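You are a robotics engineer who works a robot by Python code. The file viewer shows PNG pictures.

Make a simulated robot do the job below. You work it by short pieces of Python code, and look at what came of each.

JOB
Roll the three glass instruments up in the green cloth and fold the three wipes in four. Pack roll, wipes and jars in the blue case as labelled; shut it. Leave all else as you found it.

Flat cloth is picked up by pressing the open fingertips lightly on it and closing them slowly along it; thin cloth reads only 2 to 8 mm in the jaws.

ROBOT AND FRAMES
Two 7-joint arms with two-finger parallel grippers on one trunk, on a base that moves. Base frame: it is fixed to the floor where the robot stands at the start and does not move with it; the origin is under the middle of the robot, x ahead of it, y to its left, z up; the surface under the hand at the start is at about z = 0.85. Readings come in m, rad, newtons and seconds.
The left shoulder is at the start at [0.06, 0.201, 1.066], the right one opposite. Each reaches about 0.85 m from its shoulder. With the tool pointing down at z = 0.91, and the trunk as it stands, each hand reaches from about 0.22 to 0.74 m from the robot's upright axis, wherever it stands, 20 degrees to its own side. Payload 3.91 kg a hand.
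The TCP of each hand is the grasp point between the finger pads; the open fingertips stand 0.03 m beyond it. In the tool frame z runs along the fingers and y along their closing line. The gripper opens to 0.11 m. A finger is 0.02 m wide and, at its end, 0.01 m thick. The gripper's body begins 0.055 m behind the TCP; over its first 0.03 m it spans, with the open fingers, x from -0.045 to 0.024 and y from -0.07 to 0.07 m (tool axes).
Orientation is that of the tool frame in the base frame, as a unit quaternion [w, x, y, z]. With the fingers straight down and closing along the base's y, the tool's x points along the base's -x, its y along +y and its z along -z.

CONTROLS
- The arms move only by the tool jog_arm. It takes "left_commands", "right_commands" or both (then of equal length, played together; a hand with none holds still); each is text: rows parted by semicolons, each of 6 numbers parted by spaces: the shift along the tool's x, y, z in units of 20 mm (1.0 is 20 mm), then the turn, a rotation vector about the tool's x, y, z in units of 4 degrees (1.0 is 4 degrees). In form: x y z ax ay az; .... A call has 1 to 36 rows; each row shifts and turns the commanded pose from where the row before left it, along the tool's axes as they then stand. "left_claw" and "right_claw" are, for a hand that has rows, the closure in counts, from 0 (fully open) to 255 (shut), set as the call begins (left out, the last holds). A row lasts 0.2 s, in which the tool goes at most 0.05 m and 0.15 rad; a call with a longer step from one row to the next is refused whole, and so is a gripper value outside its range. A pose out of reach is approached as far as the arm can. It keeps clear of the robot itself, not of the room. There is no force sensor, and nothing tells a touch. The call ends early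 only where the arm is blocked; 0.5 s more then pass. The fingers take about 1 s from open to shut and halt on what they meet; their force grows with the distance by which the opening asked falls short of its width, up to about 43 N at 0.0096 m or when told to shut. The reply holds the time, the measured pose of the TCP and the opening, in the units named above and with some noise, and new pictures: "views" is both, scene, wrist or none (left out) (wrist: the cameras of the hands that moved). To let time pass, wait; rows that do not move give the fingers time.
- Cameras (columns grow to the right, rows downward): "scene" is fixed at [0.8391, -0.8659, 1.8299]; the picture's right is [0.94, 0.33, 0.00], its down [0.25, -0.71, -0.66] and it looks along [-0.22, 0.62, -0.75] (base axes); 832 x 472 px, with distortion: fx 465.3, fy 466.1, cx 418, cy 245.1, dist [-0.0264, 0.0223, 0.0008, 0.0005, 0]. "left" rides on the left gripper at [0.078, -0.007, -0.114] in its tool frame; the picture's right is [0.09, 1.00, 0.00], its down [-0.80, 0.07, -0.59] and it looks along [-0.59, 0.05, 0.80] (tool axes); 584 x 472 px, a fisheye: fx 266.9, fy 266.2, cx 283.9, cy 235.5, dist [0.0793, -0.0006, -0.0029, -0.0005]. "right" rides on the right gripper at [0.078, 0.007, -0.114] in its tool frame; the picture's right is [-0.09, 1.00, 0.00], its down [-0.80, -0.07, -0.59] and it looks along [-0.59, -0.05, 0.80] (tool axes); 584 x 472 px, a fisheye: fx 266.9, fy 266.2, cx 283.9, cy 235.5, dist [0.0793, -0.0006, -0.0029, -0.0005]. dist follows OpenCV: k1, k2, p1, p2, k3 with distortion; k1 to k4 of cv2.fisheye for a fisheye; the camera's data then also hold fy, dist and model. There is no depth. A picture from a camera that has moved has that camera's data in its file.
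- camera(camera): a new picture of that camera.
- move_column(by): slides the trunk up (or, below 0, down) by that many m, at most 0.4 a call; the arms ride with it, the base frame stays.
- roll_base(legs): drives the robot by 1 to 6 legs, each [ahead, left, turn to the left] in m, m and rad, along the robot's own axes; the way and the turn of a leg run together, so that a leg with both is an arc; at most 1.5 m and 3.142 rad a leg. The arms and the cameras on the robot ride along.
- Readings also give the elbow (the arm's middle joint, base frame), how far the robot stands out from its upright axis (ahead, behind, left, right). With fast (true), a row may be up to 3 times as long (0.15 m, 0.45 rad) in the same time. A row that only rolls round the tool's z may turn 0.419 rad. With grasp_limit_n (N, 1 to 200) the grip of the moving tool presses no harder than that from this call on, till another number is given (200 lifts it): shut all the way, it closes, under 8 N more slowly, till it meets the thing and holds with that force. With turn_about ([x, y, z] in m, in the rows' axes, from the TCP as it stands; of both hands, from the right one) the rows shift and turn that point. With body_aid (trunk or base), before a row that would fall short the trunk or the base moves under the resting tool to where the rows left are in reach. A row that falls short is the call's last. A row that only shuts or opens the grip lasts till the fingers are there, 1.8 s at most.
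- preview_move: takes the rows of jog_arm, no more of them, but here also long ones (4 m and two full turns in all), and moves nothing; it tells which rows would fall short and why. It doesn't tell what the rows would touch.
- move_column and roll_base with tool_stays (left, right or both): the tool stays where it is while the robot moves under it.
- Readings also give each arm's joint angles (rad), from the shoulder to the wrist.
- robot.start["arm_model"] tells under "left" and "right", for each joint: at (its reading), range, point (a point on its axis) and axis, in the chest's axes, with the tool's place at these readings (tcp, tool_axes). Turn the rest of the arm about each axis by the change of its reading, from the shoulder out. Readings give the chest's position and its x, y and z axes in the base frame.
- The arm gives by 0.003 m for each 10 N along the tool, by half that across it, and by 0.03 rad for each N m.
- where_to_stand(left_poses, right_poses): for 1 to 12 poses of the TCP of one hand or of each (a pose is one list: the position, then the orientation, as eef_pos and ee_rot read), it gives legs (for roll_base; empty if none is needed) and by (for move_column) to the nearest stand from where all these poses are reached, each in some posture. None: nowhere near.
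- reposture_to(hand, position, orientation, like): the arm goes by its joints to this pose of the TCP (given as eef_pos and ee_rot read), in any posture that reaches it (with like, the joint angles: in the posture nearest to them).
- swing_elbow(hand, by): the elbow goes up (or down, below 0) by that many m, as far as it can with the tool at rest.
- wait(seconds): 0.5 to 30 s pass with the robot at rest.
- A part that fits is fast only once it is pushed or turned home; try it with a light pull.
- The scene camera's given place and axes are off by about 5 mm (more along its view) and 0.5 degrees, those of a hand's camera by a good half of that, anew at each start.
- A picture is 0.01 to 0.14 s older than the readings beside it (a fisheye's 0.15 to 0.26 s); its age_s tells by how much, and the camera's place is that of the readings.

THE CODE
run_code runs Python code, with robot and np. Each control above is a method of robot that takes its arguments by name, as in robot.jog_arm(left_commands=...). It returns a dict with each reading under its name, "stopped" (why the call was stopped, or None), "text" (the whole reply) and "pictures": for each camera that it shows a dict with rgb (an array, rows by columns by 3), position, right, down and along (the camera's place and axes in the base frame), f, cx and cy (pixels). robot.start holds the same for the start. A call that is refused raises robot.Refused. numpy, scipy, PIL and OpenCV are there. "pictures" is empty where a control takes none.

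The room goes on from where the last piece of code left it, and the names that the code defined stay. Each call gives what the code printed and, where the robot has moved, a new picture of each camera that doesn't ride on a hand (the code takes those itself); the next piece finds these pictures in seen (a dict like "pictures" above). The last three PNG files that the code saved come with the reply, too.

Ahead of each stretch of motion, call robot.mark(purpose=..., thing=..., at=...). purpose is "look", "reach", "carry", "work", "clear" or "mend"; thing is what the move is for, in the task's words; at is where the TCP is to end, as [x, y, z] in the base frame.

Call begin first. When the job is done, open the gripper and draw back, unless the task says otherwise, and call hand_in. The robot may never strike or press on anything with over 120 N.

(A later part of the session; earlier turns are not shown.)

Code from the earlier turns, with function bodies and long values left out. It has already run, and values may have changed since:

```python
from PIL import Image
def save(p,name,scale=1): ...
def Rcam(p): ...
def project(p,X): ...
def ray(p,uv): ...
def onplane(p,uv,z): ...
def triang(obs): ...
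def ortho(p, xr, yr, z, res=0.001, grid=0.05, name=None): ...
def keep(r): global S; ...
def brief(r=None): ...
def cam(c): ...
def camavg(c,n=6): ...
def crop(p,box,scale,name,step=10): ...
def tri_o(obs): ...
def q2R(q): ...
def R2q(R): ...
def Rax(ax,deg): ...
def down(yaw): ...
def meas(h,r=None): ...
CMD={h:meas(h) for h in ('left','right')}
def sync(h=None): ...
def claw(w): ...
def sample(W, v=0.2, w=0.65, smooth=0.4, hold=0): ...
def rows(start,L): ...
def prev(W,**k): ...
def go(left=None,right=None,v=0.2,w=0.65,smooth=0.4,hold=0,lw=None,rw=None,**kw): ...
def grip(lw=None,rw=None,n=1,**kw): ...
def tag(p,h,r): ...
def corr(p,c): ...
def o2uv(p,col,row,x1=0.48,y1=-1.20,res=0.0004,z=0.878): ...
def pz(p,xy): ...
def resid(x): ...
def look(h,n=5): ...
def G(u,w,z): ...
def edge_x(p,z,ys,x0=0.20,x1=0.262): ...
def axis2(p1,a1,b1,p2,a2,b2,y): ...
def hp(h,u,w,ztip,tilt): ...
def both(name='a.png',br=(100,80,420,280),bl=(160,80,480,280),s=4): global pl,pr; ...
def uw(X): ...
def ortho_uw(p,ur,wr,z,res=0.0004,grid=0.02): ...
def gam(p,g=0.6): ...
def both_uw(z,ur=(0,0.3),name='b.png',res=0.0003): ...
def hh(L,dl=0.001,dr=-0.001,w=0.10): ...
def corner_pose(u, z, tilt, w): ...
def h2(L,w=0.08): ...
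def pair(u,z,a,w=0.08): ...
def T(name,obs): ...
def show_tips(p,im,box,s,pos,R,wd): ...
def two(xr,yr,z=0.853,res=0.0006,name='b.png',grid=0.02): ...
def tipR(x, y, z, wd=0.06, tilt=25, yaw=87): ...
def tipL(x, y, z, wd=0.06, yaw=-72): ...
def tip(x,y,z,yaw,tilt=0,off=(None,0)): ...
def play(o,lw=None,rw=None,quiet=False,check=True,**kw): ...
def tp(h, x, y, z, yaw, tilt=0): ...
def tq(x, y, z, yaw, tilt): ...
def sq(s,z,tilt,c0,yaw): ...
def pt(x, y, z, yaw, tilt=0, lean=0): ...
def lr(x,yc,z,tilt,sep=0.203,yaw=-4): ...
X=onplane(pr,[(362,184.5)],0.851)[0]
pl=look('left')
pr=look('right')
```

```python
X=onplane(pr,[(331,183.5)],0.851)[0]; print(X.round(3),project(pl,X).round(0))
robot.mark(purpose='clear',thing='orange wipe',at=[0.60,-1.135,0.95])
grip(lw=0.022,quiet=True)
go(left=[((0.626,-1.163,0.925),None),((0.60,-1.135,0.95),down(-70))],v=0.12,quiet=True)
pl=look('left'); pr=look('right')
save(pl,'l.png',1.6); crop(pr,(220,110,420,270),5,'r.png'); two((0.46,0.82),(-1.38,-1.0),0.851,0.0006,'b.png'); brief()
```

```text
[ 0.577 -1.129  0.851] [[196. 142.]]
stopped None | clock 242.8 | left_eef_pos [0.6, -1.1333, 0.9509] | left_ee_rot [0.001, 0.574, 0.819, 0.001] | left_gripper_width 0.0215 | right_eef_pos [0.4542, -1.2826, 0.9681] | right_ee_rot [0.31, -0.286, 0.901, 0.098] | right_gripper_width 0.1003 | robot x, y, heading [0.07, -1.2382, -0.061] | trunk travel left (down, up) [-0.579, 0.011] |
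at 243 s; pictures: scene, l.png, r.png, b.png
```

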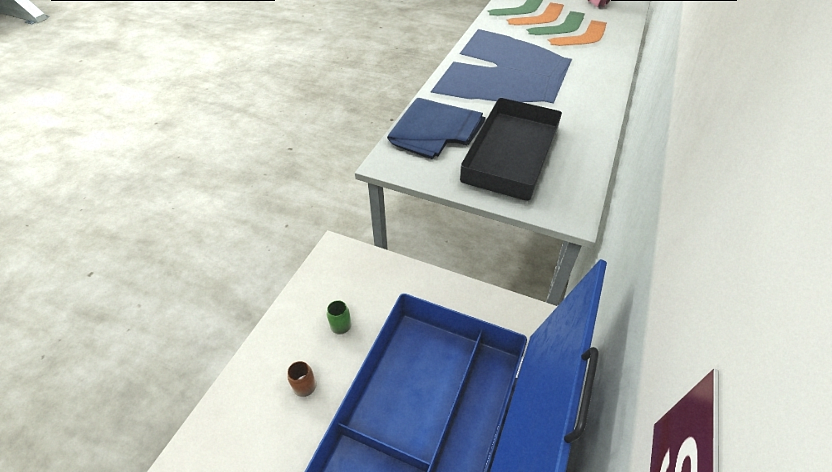

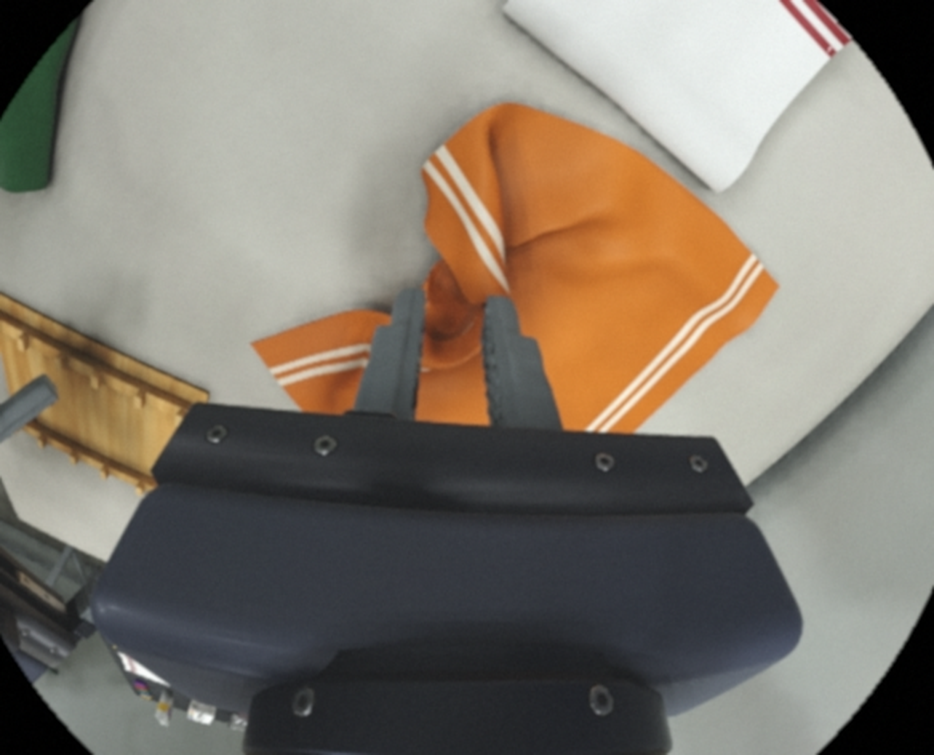

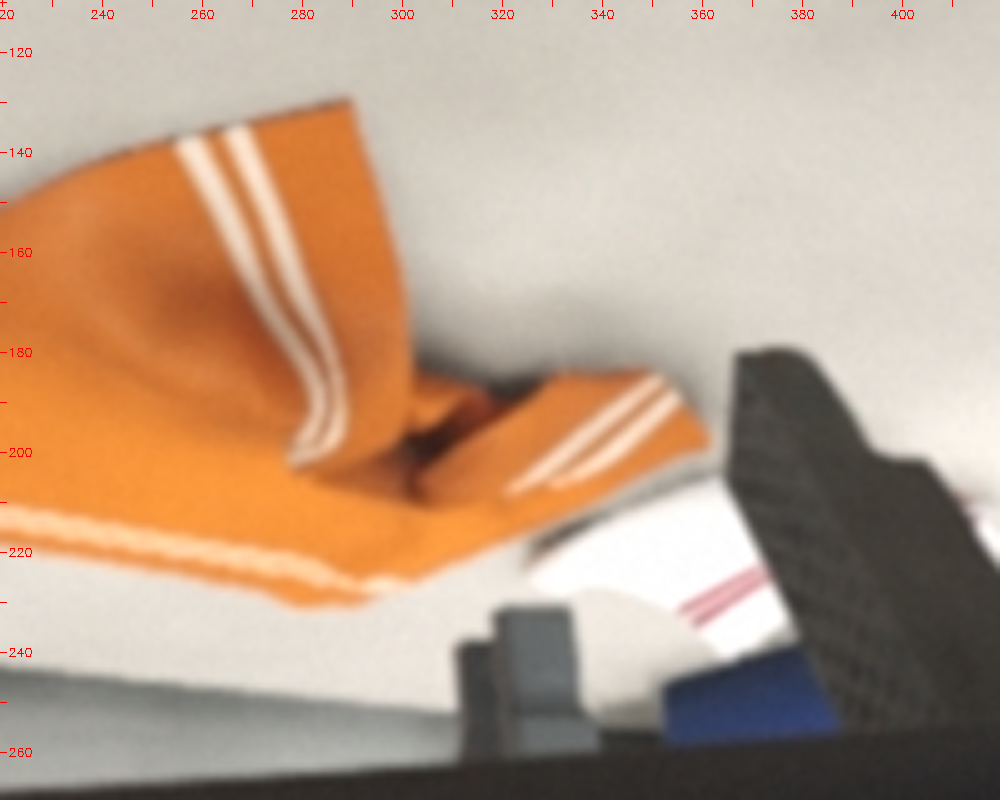

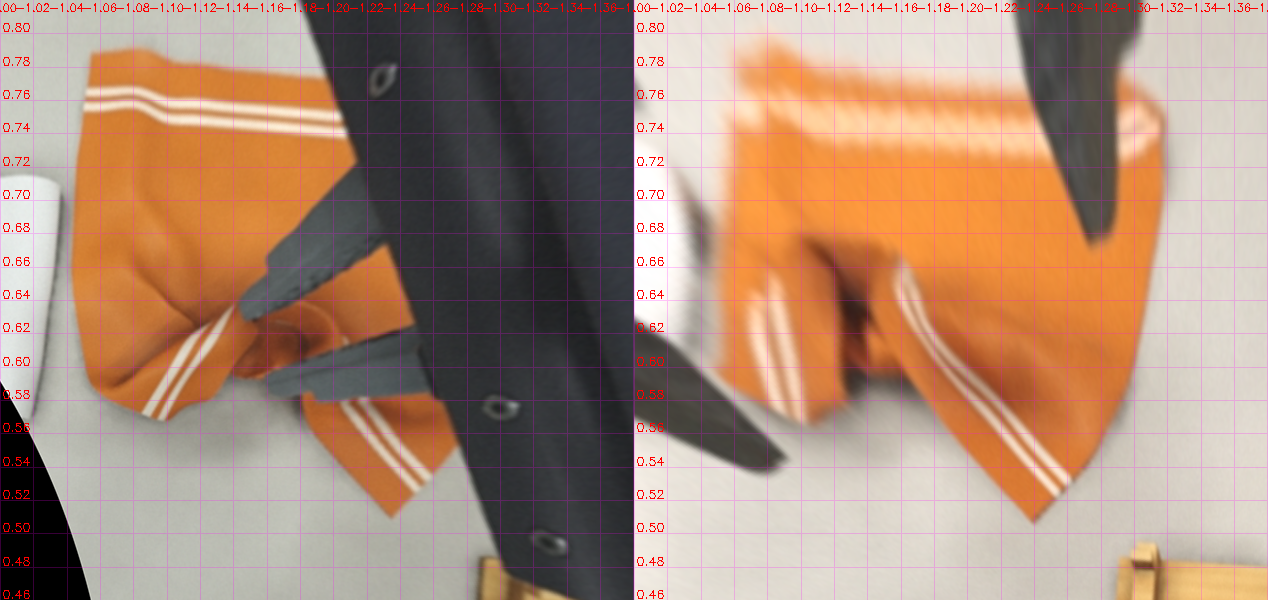

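```python
robot.mark(purpose='reach',thing='orange wipe',at=list(tip(0.581,-1.104,0.8485,-50,14)[0]))
go(left=[tip(0.583,-1.106,0.885,-50,14),tip(0.581,-1.104,0.862,-50,14),tip(0.581,-1.104,0.8485,-50,14)],
   right=[tip(0.528,-1.243,0.89,52,14),tip(0.53,-1.241,0.862,52,14),tip(0.53,-1.241,0.8485,52,14)],v=[0.1,0.07,0.03],lw=0,rw=0,quiet=True)
for h in CMD: print(h,(meas(h)[0]-CMD[h][0]).round(4))
pl=look('left'); pr=look('right')
save(pl,'l.png',1.4); save(pr,'r.png',1.4); brief()
```

```text
left [0.0001 0.0014 0.0034]
right [ 0.0003 -0.0009  0.002 ]
stopped None | clock 245.9 | left_eef_pos [0.5827, -1.1045, 0.8834] | left_ee_rot [0.111, 0.423, 0.898, -0.052] | left_gripper_width 0.0 | right_eef_pos [0.5318, -1.24, 0.882] | right_ee_rot [0.111, -0.437, 0.891, 0.05] | right_gripper_width 0.0442 | robot x, y, heading [0.07, -1.2382, -0.061] | trunk travel left (down, up) [-0.579, 0.011] |
at 246 s; pictures: scene, l.png, r.png
```

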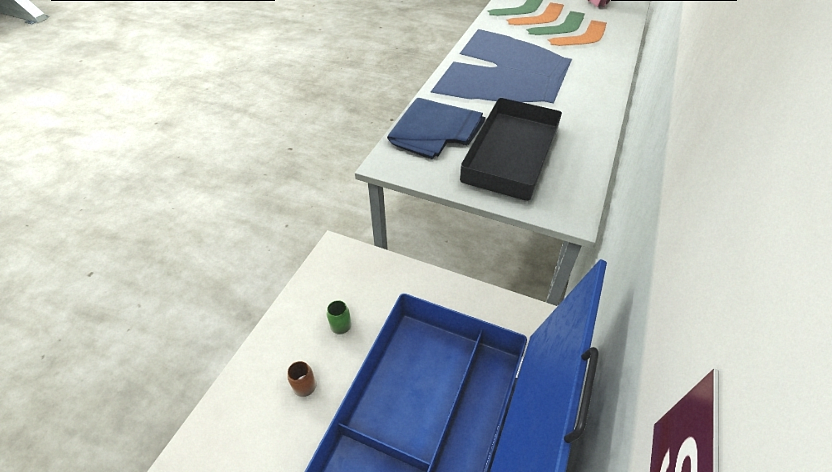

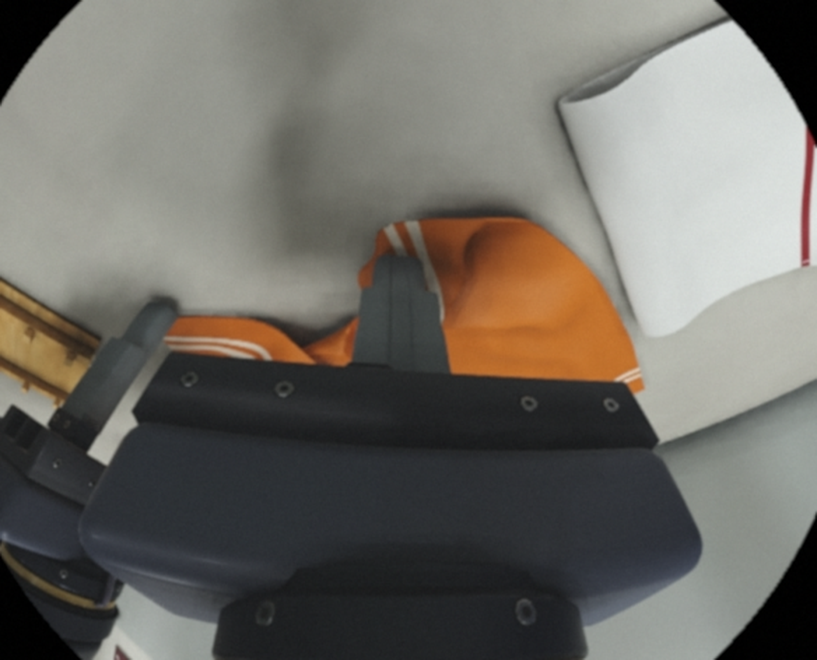

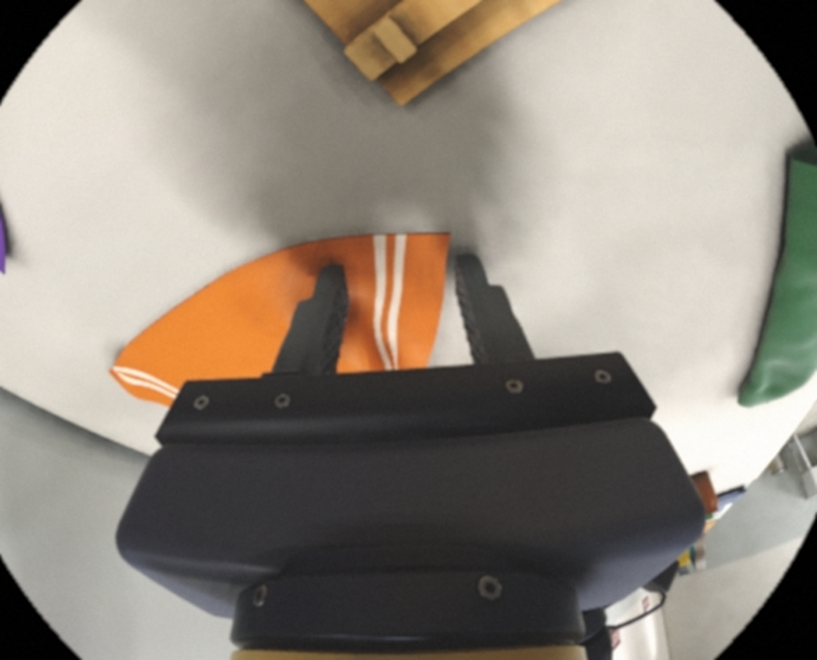

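```python
r=robot.camera(camera='right'); print(r['text'][:900])
pr=look('right'); save(pr,'r.png',1.4)
```

```text
taken
at 246 s; pictures: r.png
```

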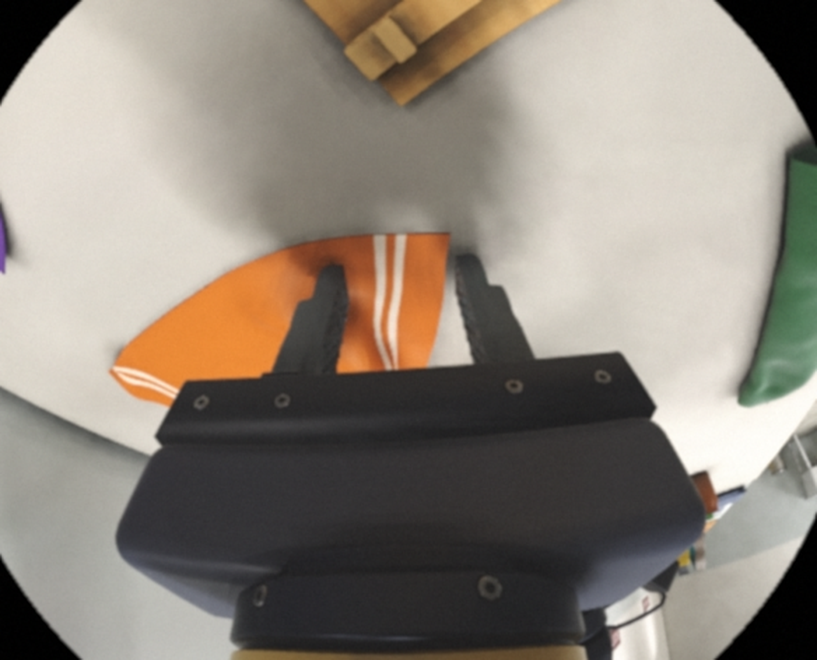

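```python
print(onplane(pr,[(402/1.4,104/1.4)],0.851),onplane(pr,[(402/1.4,104/1.4)],0.857),onplane(pr,[(450/1.4,233/1.4)],0.851))
robot.mark(purpose='reach',thing='orange wipe',at=[0.536,-1.233,0.878])
d=np.array([np.cos(np.radians(52)),np.sin(np.radians(52))])
c=np.array([0.53,-1.241])+0.01*d
go(right=[(np.array([c[0],c[1],0.8785]),down(52))],rw=0.045,smooth=0.2,quiet=True)
print((meas('right')[0]-CMD['right'][0]).round(4),S['right_gripper_width'])
grip(rw=0,grasp_limit_n=7.9)
pr=look('right'); save(pr,'r.png',1.4)
```

```text
[[ 0.48416047 -1.28986043  0.851     ]] [[ 0.48305524 -1.29124935  0.857     ]] [[ 0.50501197 -1.23833247  0.851     ]]
[ 0.0002 -0.001   0.0022] 0.0442
t=249.9 right at [ 0.5361 -1.2334  0.8809] err mm [-0.1 -0.3  2.4] deg [-0.  -0.3  0.2] w 0.007
at 250 s; pictures: scene, r.png
```

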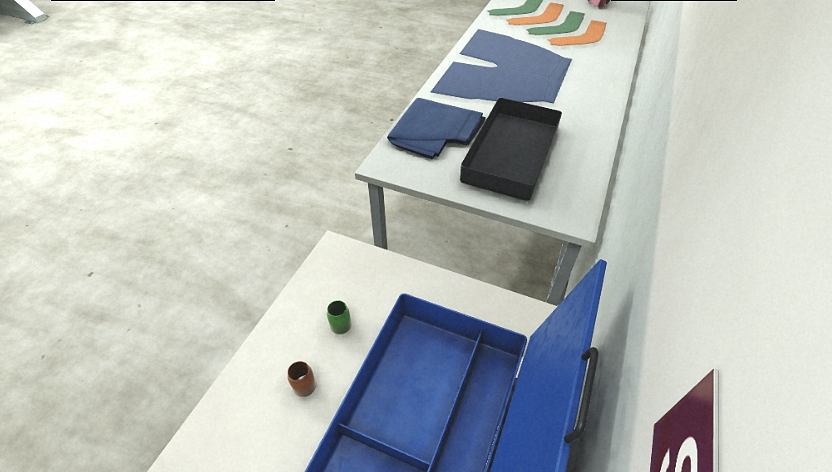

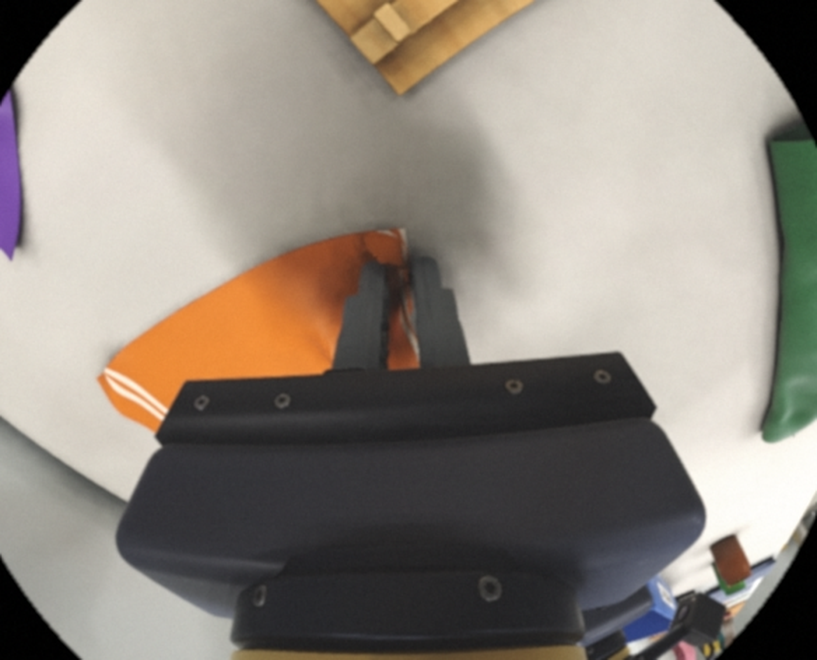

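```python
robot.mark(purpose='work',thing='orange wipe',at=list(tip(0.538,-1.049,0.8492,-98,14)[0]))
go(left=[tip(0.574,-1.098,0.8492,-56,14),tip(0.553,-1.076,0.8490,-76,14),tip(0.538,-1.049,0.8488,-98,14)],
   right=[((0.536,-1.238,0.889),down(56)),((0.538,-1.258,0.889),down(70)),((0.542,-1.276,0.888),down(85))],v=0.05,w=0.45,rw=0,grasp_limit_n=22)
pl=look('left'); pr=look('right')
save(pl,'l.png',1.4); save(pr,'r.png',1.4); two((0.46,0.82),(-1.38,-1.0),0.851,0.0006,'b.png')
```

```text
t=252.7 left at [ 0.5387 -1.0518  0.8834] err mm [ 1.  -0.4  3.1] deg [-0.4 -0.3 -0.4] w 0.0
t=252.7 right at [ 0.5411 -1.2749  0.8876] err mm [-0.9  1.1 -0.4] deg [-0.  -0.2  0.7] w 0.0027
at 253 s; pictures: scene, l.png, r.png, b.png
```

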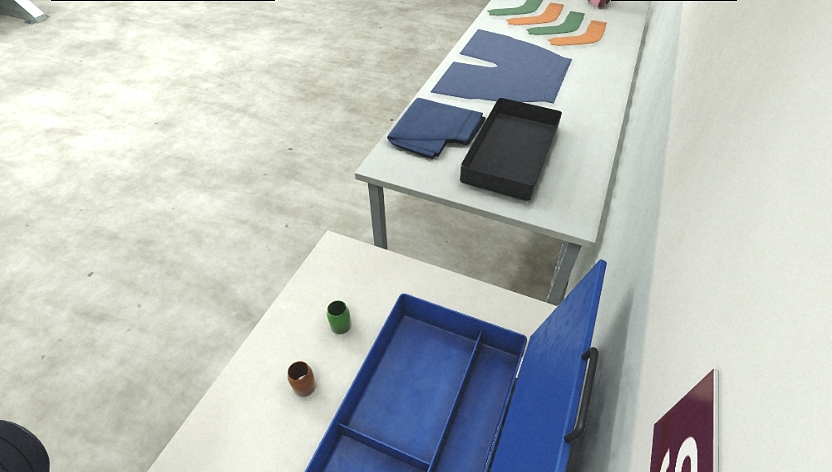

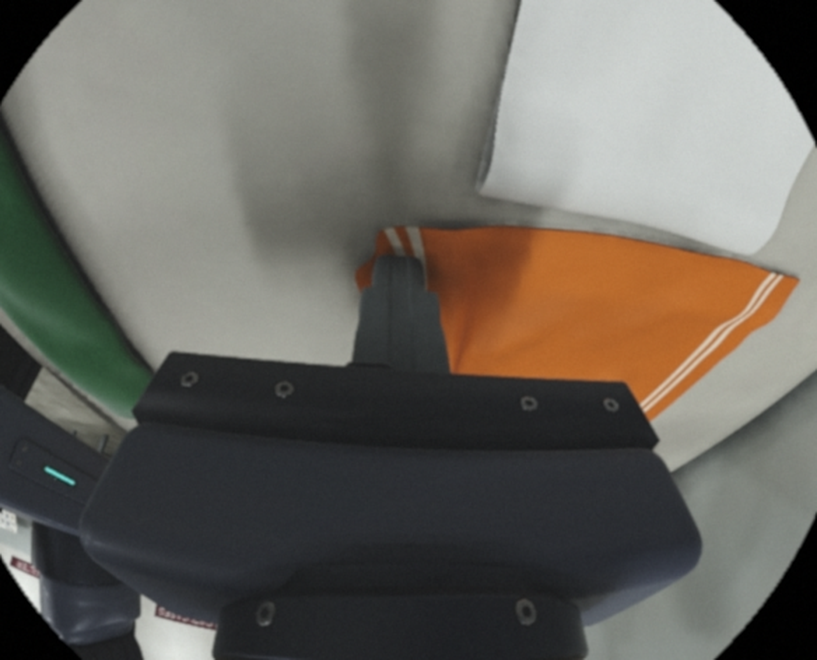

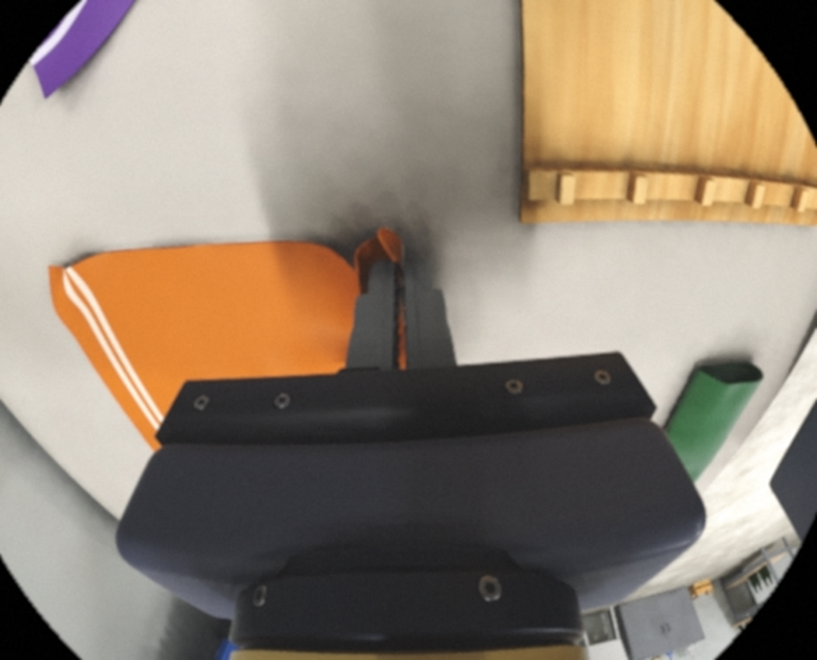

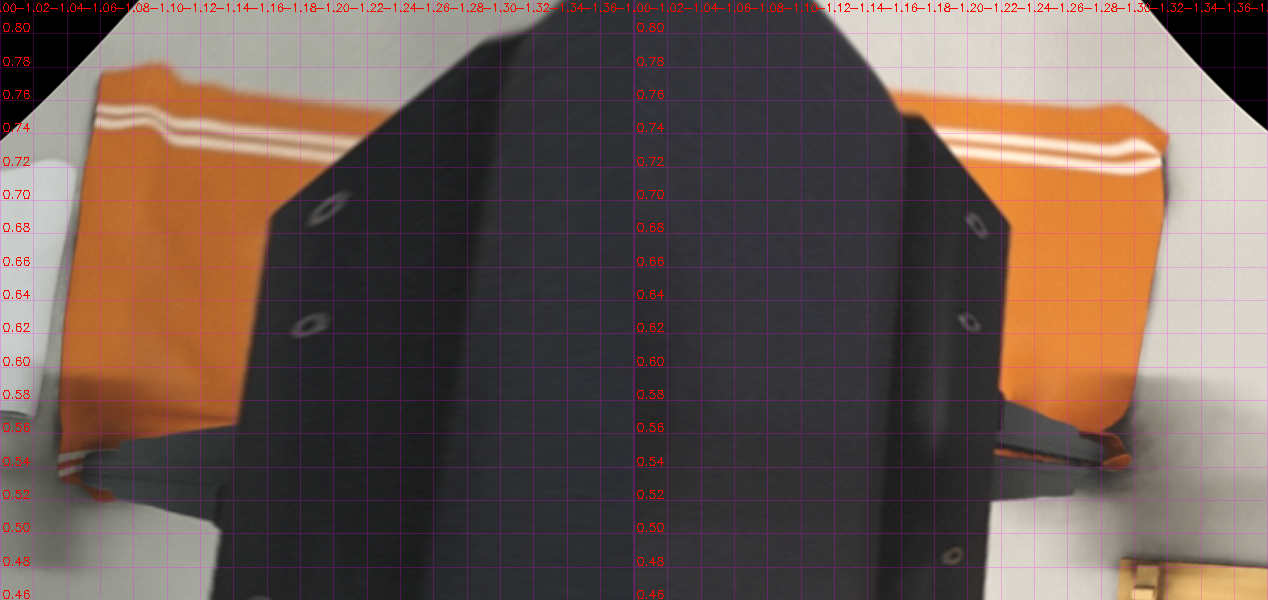

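```python
robot.mark(purpose='reach',thing='orange wipe',at=[0.531,-1.061,0.878])
go(left=[tip(0.538,-1.049,0.864,-98,12)],v=0.08,smooth=0.2,quiet=True)
go(left=[((0.532,-1.061,0.897),down(-95))],v=0.05,w=0.4,lw=0.046,quiet=True,grasp_limit_n=22)
pl=look('left'); ortho(pl,(0.47,0.62),(-1.18,-1.0),0.851,0.00025,0.02,'b.png'); save(pl,'l.png',1.4); brief()
```

```text
stopped None | clock 255.5 | left_eef_pos [0.5316, -1.0604, 0.8968] | left_ee_rot [0.004, 0.739, 0.674, 0.001] | left_gripper_width 0.0465 | right_eef_pos [0.5411, -1.2765, 0.8871] | right_ee_rot [-0.001, -0.679, 0.734, -0.001] | right_gripper_width 0.0027 | robot x, y, heading [0.07, -1.2382, -0.061] | trunk travel left (down, up) [-0.579, 0.011] |
at 255 s; pictures: scene, b.png, l.png
```

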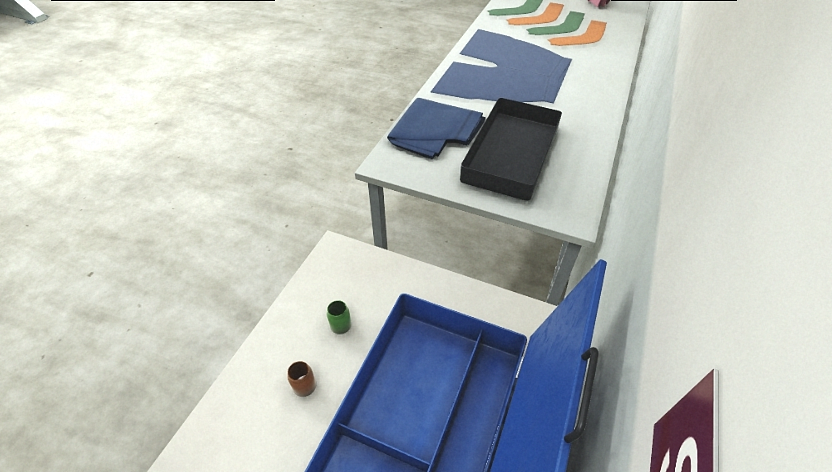

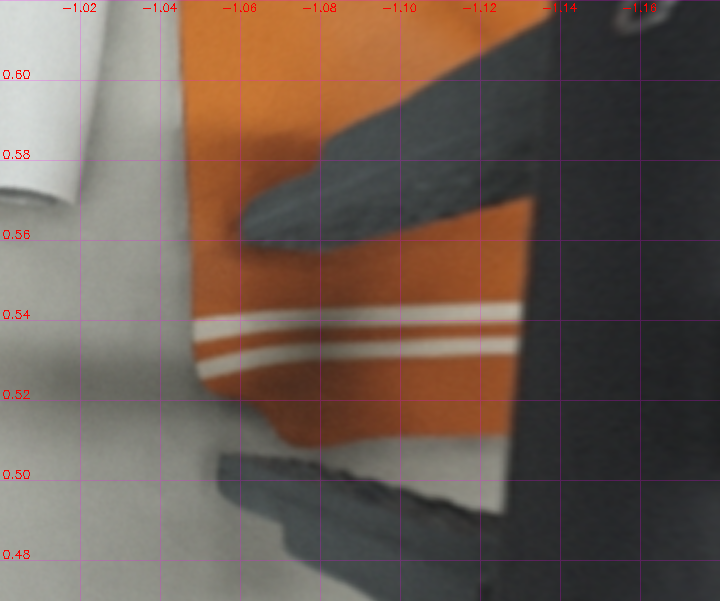

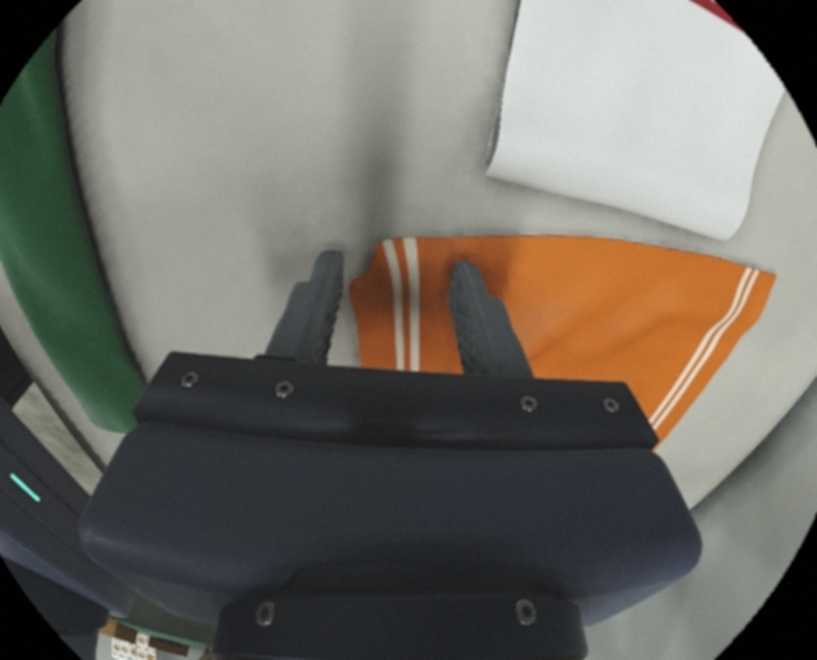

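```python
go(left=[((0.5275,-1.076,0.888),down(-92)),((0.5275,-1.076,0.8782),down(-92))],v=[0.06,0.03],smooth=0.2)
grip(lw=0,grasp_limit_n=7.9)
pl=look('left'); save(pl,'l.png',1.4)
```

```text
t=256.6 left at [ 0.5273 -1.0755  0.8814] err mm [-0.2  0.5  3.2] deg [-0.3 -0.4 -0.4] w 0.0465
t=259.9 left at [ 0.5279 -1.0761  0.8815] err mm [ 0.4 -0.1  3.3] deg [-0.2 -0.5 -0.3] w 0.0065
at 260 s; pictures: scene, l.png
```

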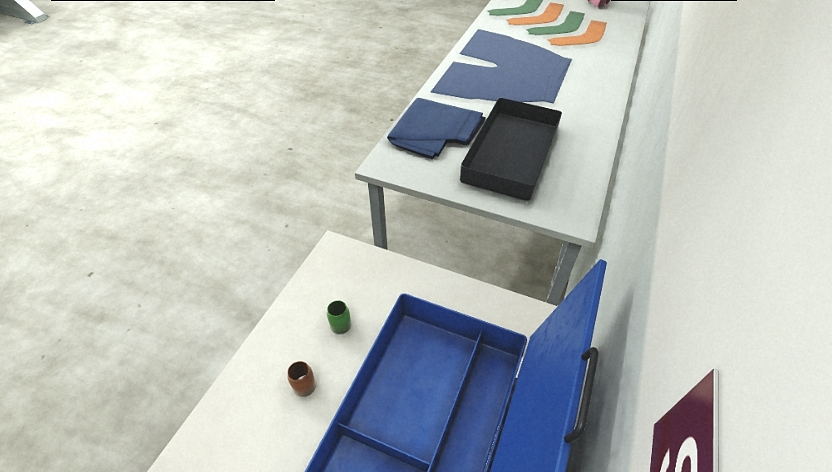

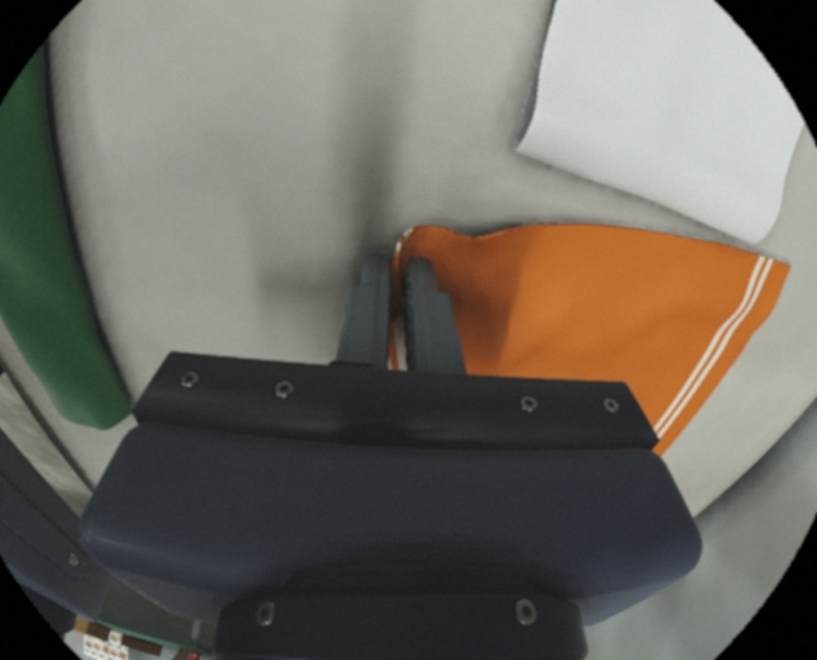

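```python
def fw(s,z,tilt,C,yaw,sep=0.21):
    u=np.array([np.cos(np.radians(yaw)),np.sin(np.radians(yaw))]); w=np.array([-u[1],u[0]])
    c=np.array(C[:2])-s*u; a=c+w*sep/2; b=c-w*sep/2
    return tp('left',a[0],a[1],z,yaw,tilt),tp('right',b[0],b[1],z,yaw,tilt)
def gof(L,**kw): return go(left=[x[0] for x in L],right=[x[1] for x in L],**kw)
C=(0.7645,-1.192)
robot.mark(purpose='work',thing='orange wipe',at=list(fw(0.16,0.935,0,C,-5)[0][0]))
gof([fw(0.236,0.868,0,C,-4,0.204),fw(0.26,0.89,-6,C,-5),fw(0.283,0.90,-8,C,-5),fw(0.24,0.925,-4,C,-5),fw(0.16,0.935,4,C,-5)],v=0.1,lw=0,rw=0,grasp_limit_n=22)
pl=look('left'); pr=look('right')
save(pl,'l.png',1.4); save(pr,'r.png',1.4); two((0.46,0.82),(-1.38,-1.0),0.851,0.0006,'b.png')
```

```text
t=263.3 left at [ 0.6155 -1.0743  0.9656] err mm [-0.8 -0.7  0.7] deg [-0.1 -0.  -0.5] w 0.0025
t=263.3 right at [ 0.5976 -1.2831  0.9649] err mm [-0.4 -0.3 -0. ] deg [-0.  -0.1  0.5] w 0.0027
at 263 s; pictures: scene, l.png, r.png, b.png
```

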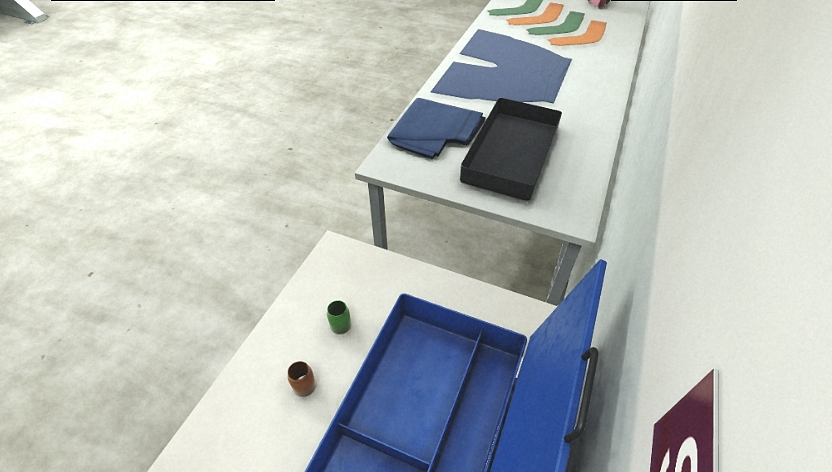

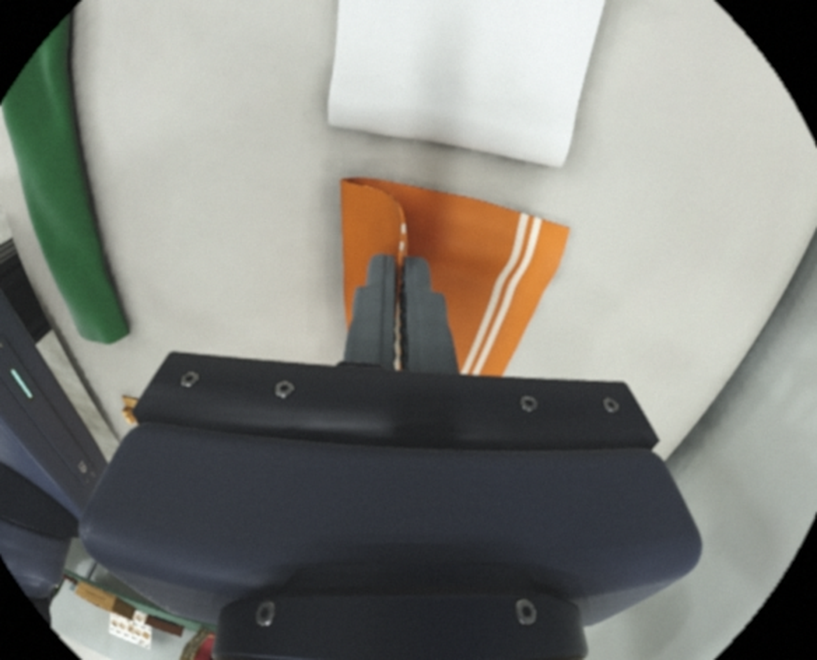

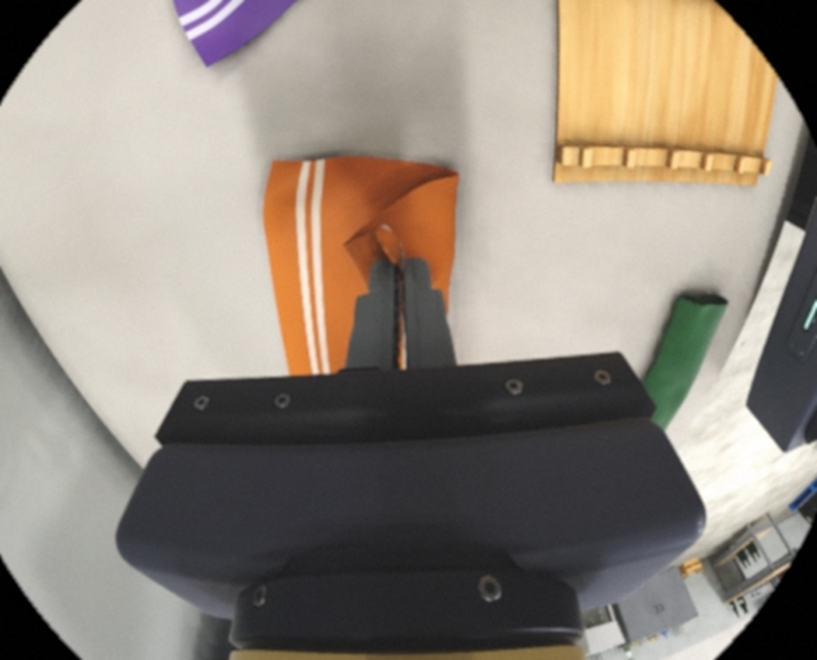

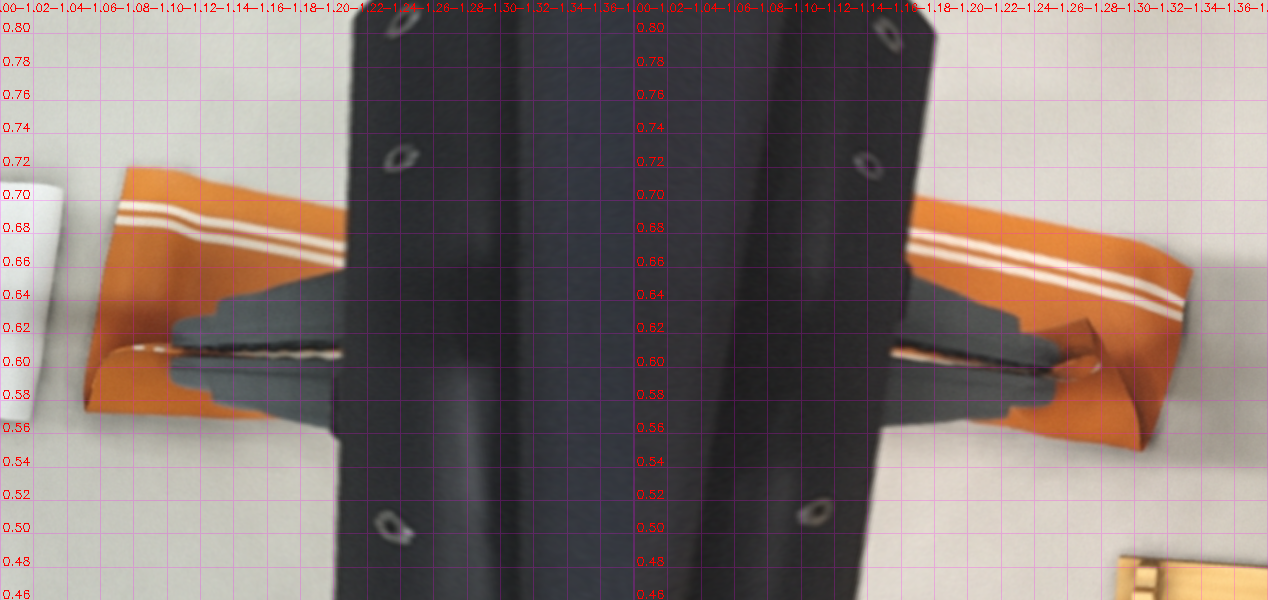

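```python
a=crop(gam(pr,0.75),(220,100,350,220),7,'c1.png'); b=crop(gam(pl,0.75),(220,100,350,220),7,'c2.png')
for h,p in (('left',pl),('right',pr)):
    P,R=meas(h)
    print(h,project(p,[P+R@np.array([0.01,0,0.03]),P+R@np.array([0.03,0,0.03]),P+R@np.array([0.03,0,0.015]),P+R@np.array([0.03,0,0.05])]).round(0).tolist())
```

```text
left [[285.0, 184.0], [288.0, 151.0], [288.0, 161.0], [288.0, 141.0]]
right [[284.0, 185.0], [281.0, 154.0], [280.0, 163.0], [281.0, 144.0]]
at 263 s; pictures: c1.png, c2.png
```

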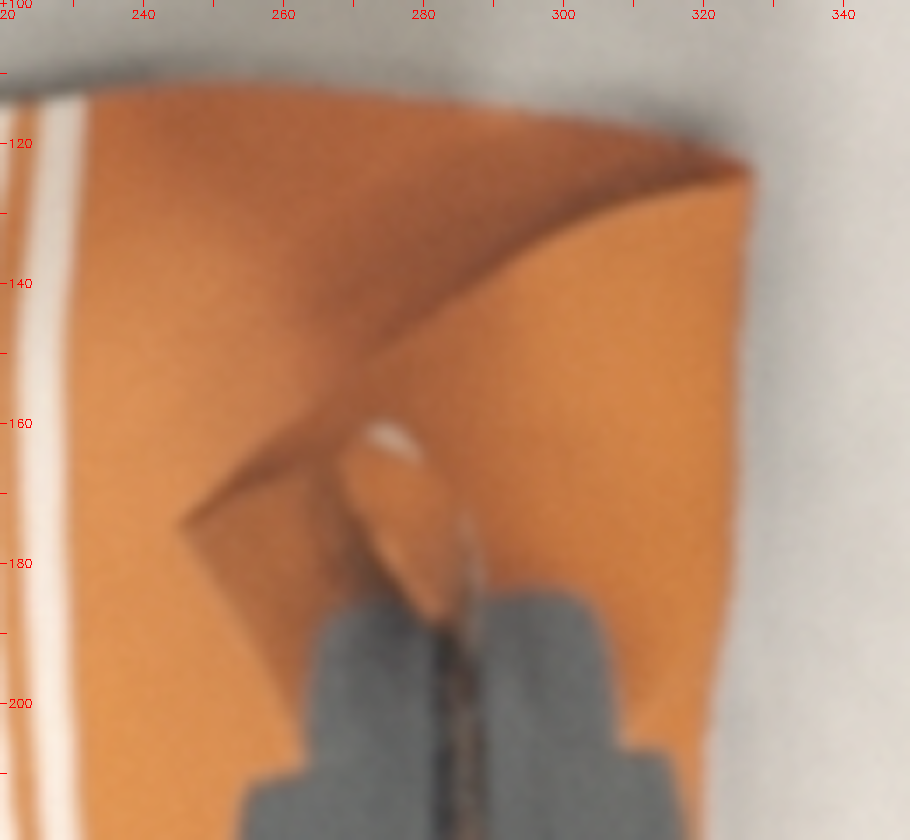

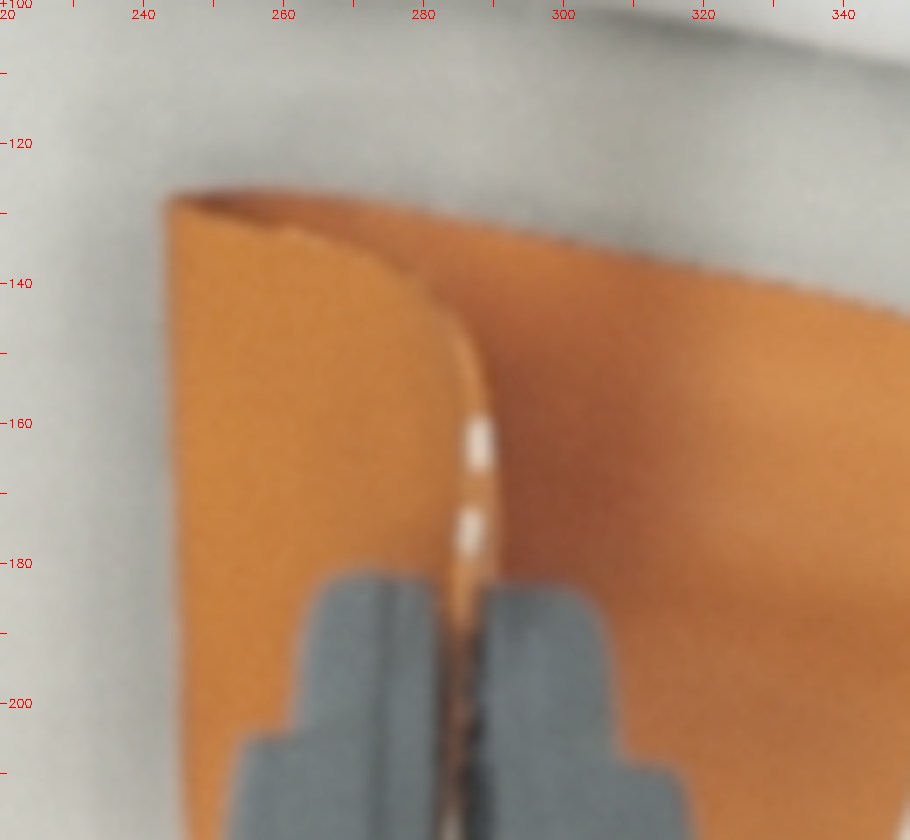

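```python
def fw2(sl,sr,z,tilt,C,yaw,sep=0.212):
    return fw(sl,z,tilt,C,yaw,sep)[0],fw(sr,z,tilt,C,yaw,sep)[1]
C=(0.693,-1.2065); YW=-11.7
robot.mark(purpose='work',thing='orange wipe',at=list(fw2(0.035,0.048,0.864,18,C,YW)[0][0]))
gof([fw2(0.065,0.06,0.912,10,C,-9),fw2(0.04,0.048,0.882,16,C,YW),fw2(0.035,0.047,0.865,18,C,YW)],v=0.07)
pl=look('left'); pr=look('right')
save(pl,'l.png',1.4); save(pr,'r.png',1.4); two((0.48,0.78),(-1.38,-1.0),0.853,0.0006,'b.png')
```

```text
t=265.7 left at [ 0.689  -1.0988  0.8937] err mm [-0.3 -1.3  0.2] deg [-0.3 -0.1 -0.3] w 0.0025
t=265.7 right at [ 0.6345 -1.3024  0.8927] err mm [-0.1  0.2 -0.8] deg [-0.1 -0.1  0.5] w 0.0027
at 266 s; pictures: scene, l.png, r.png, b.png
```

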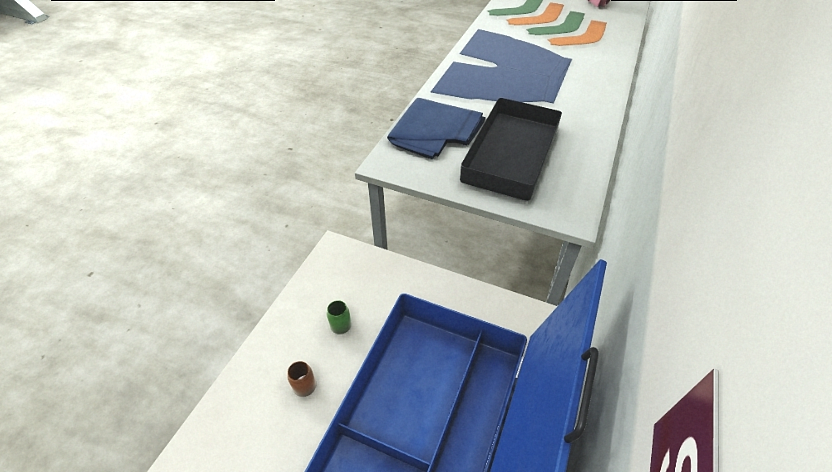

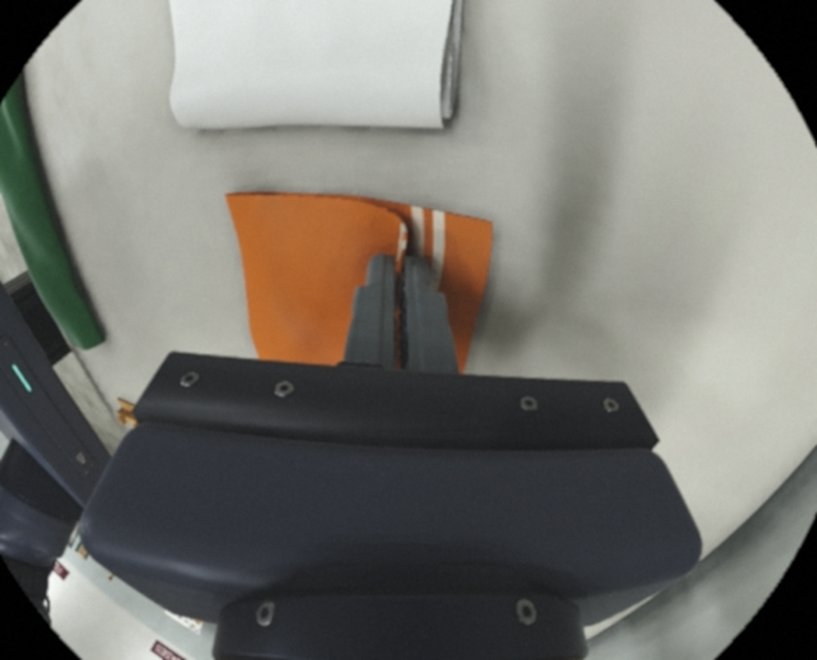

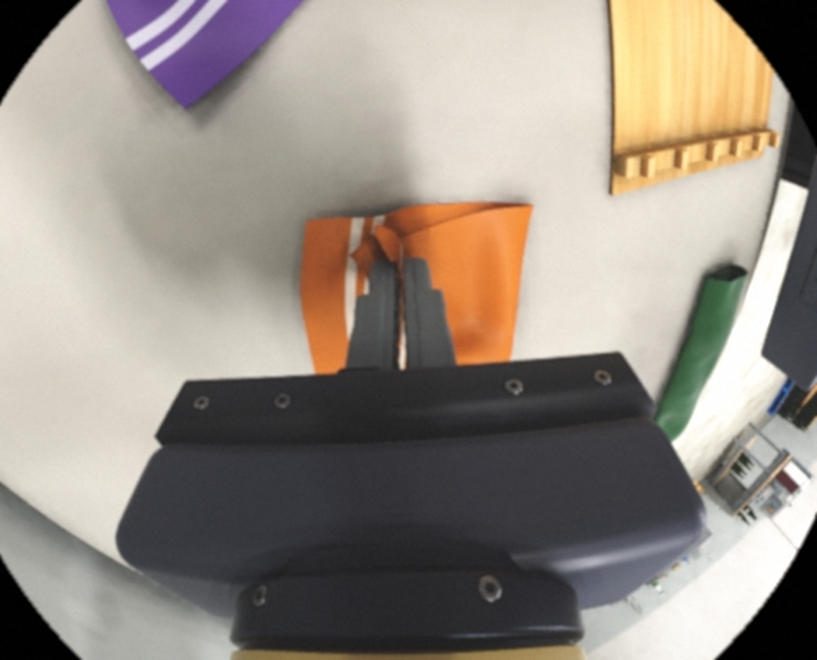

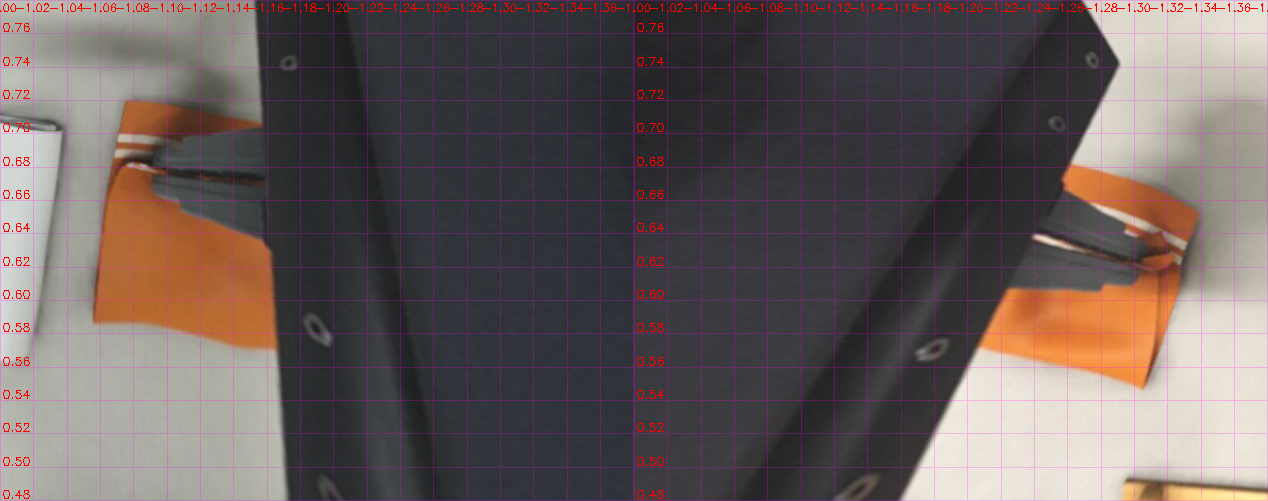

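```python
def fw3(sl,sr,z,tilt,dw=0.004,zr=None):
    a,b=fw2(sl,sr,z,tilt,C,YW); 
    if zr is not None: b=fw2(sl,sr,zr,tilt,C,YW)[1]
    return a,(b[0]+np.array([-0.2,-0.98,0])*dw,b[1])
gof([fw3(0.035,0.073,0.864,18,zr=0.865)],v=0.05,quiet=True)
pr=look('right'); a=crop(pr,(190,110,420,270),4,None)
grip(lw=0.018,rw=0.018,quiet=True)
pl=look('left'); pr=look('right')
Image.fromarray(np.vstack([a,crop(pr,(190,110,420,270),4,None)])).save('r.png')
crop(pl,(140,110,370,270),4,'l.png'); two((0.48,0.78),(-1.38,-1.0),0.853,0.0006,'b.png')
```

```text
at 268 s; pictures: scene, r.png, l.png, b.png
```

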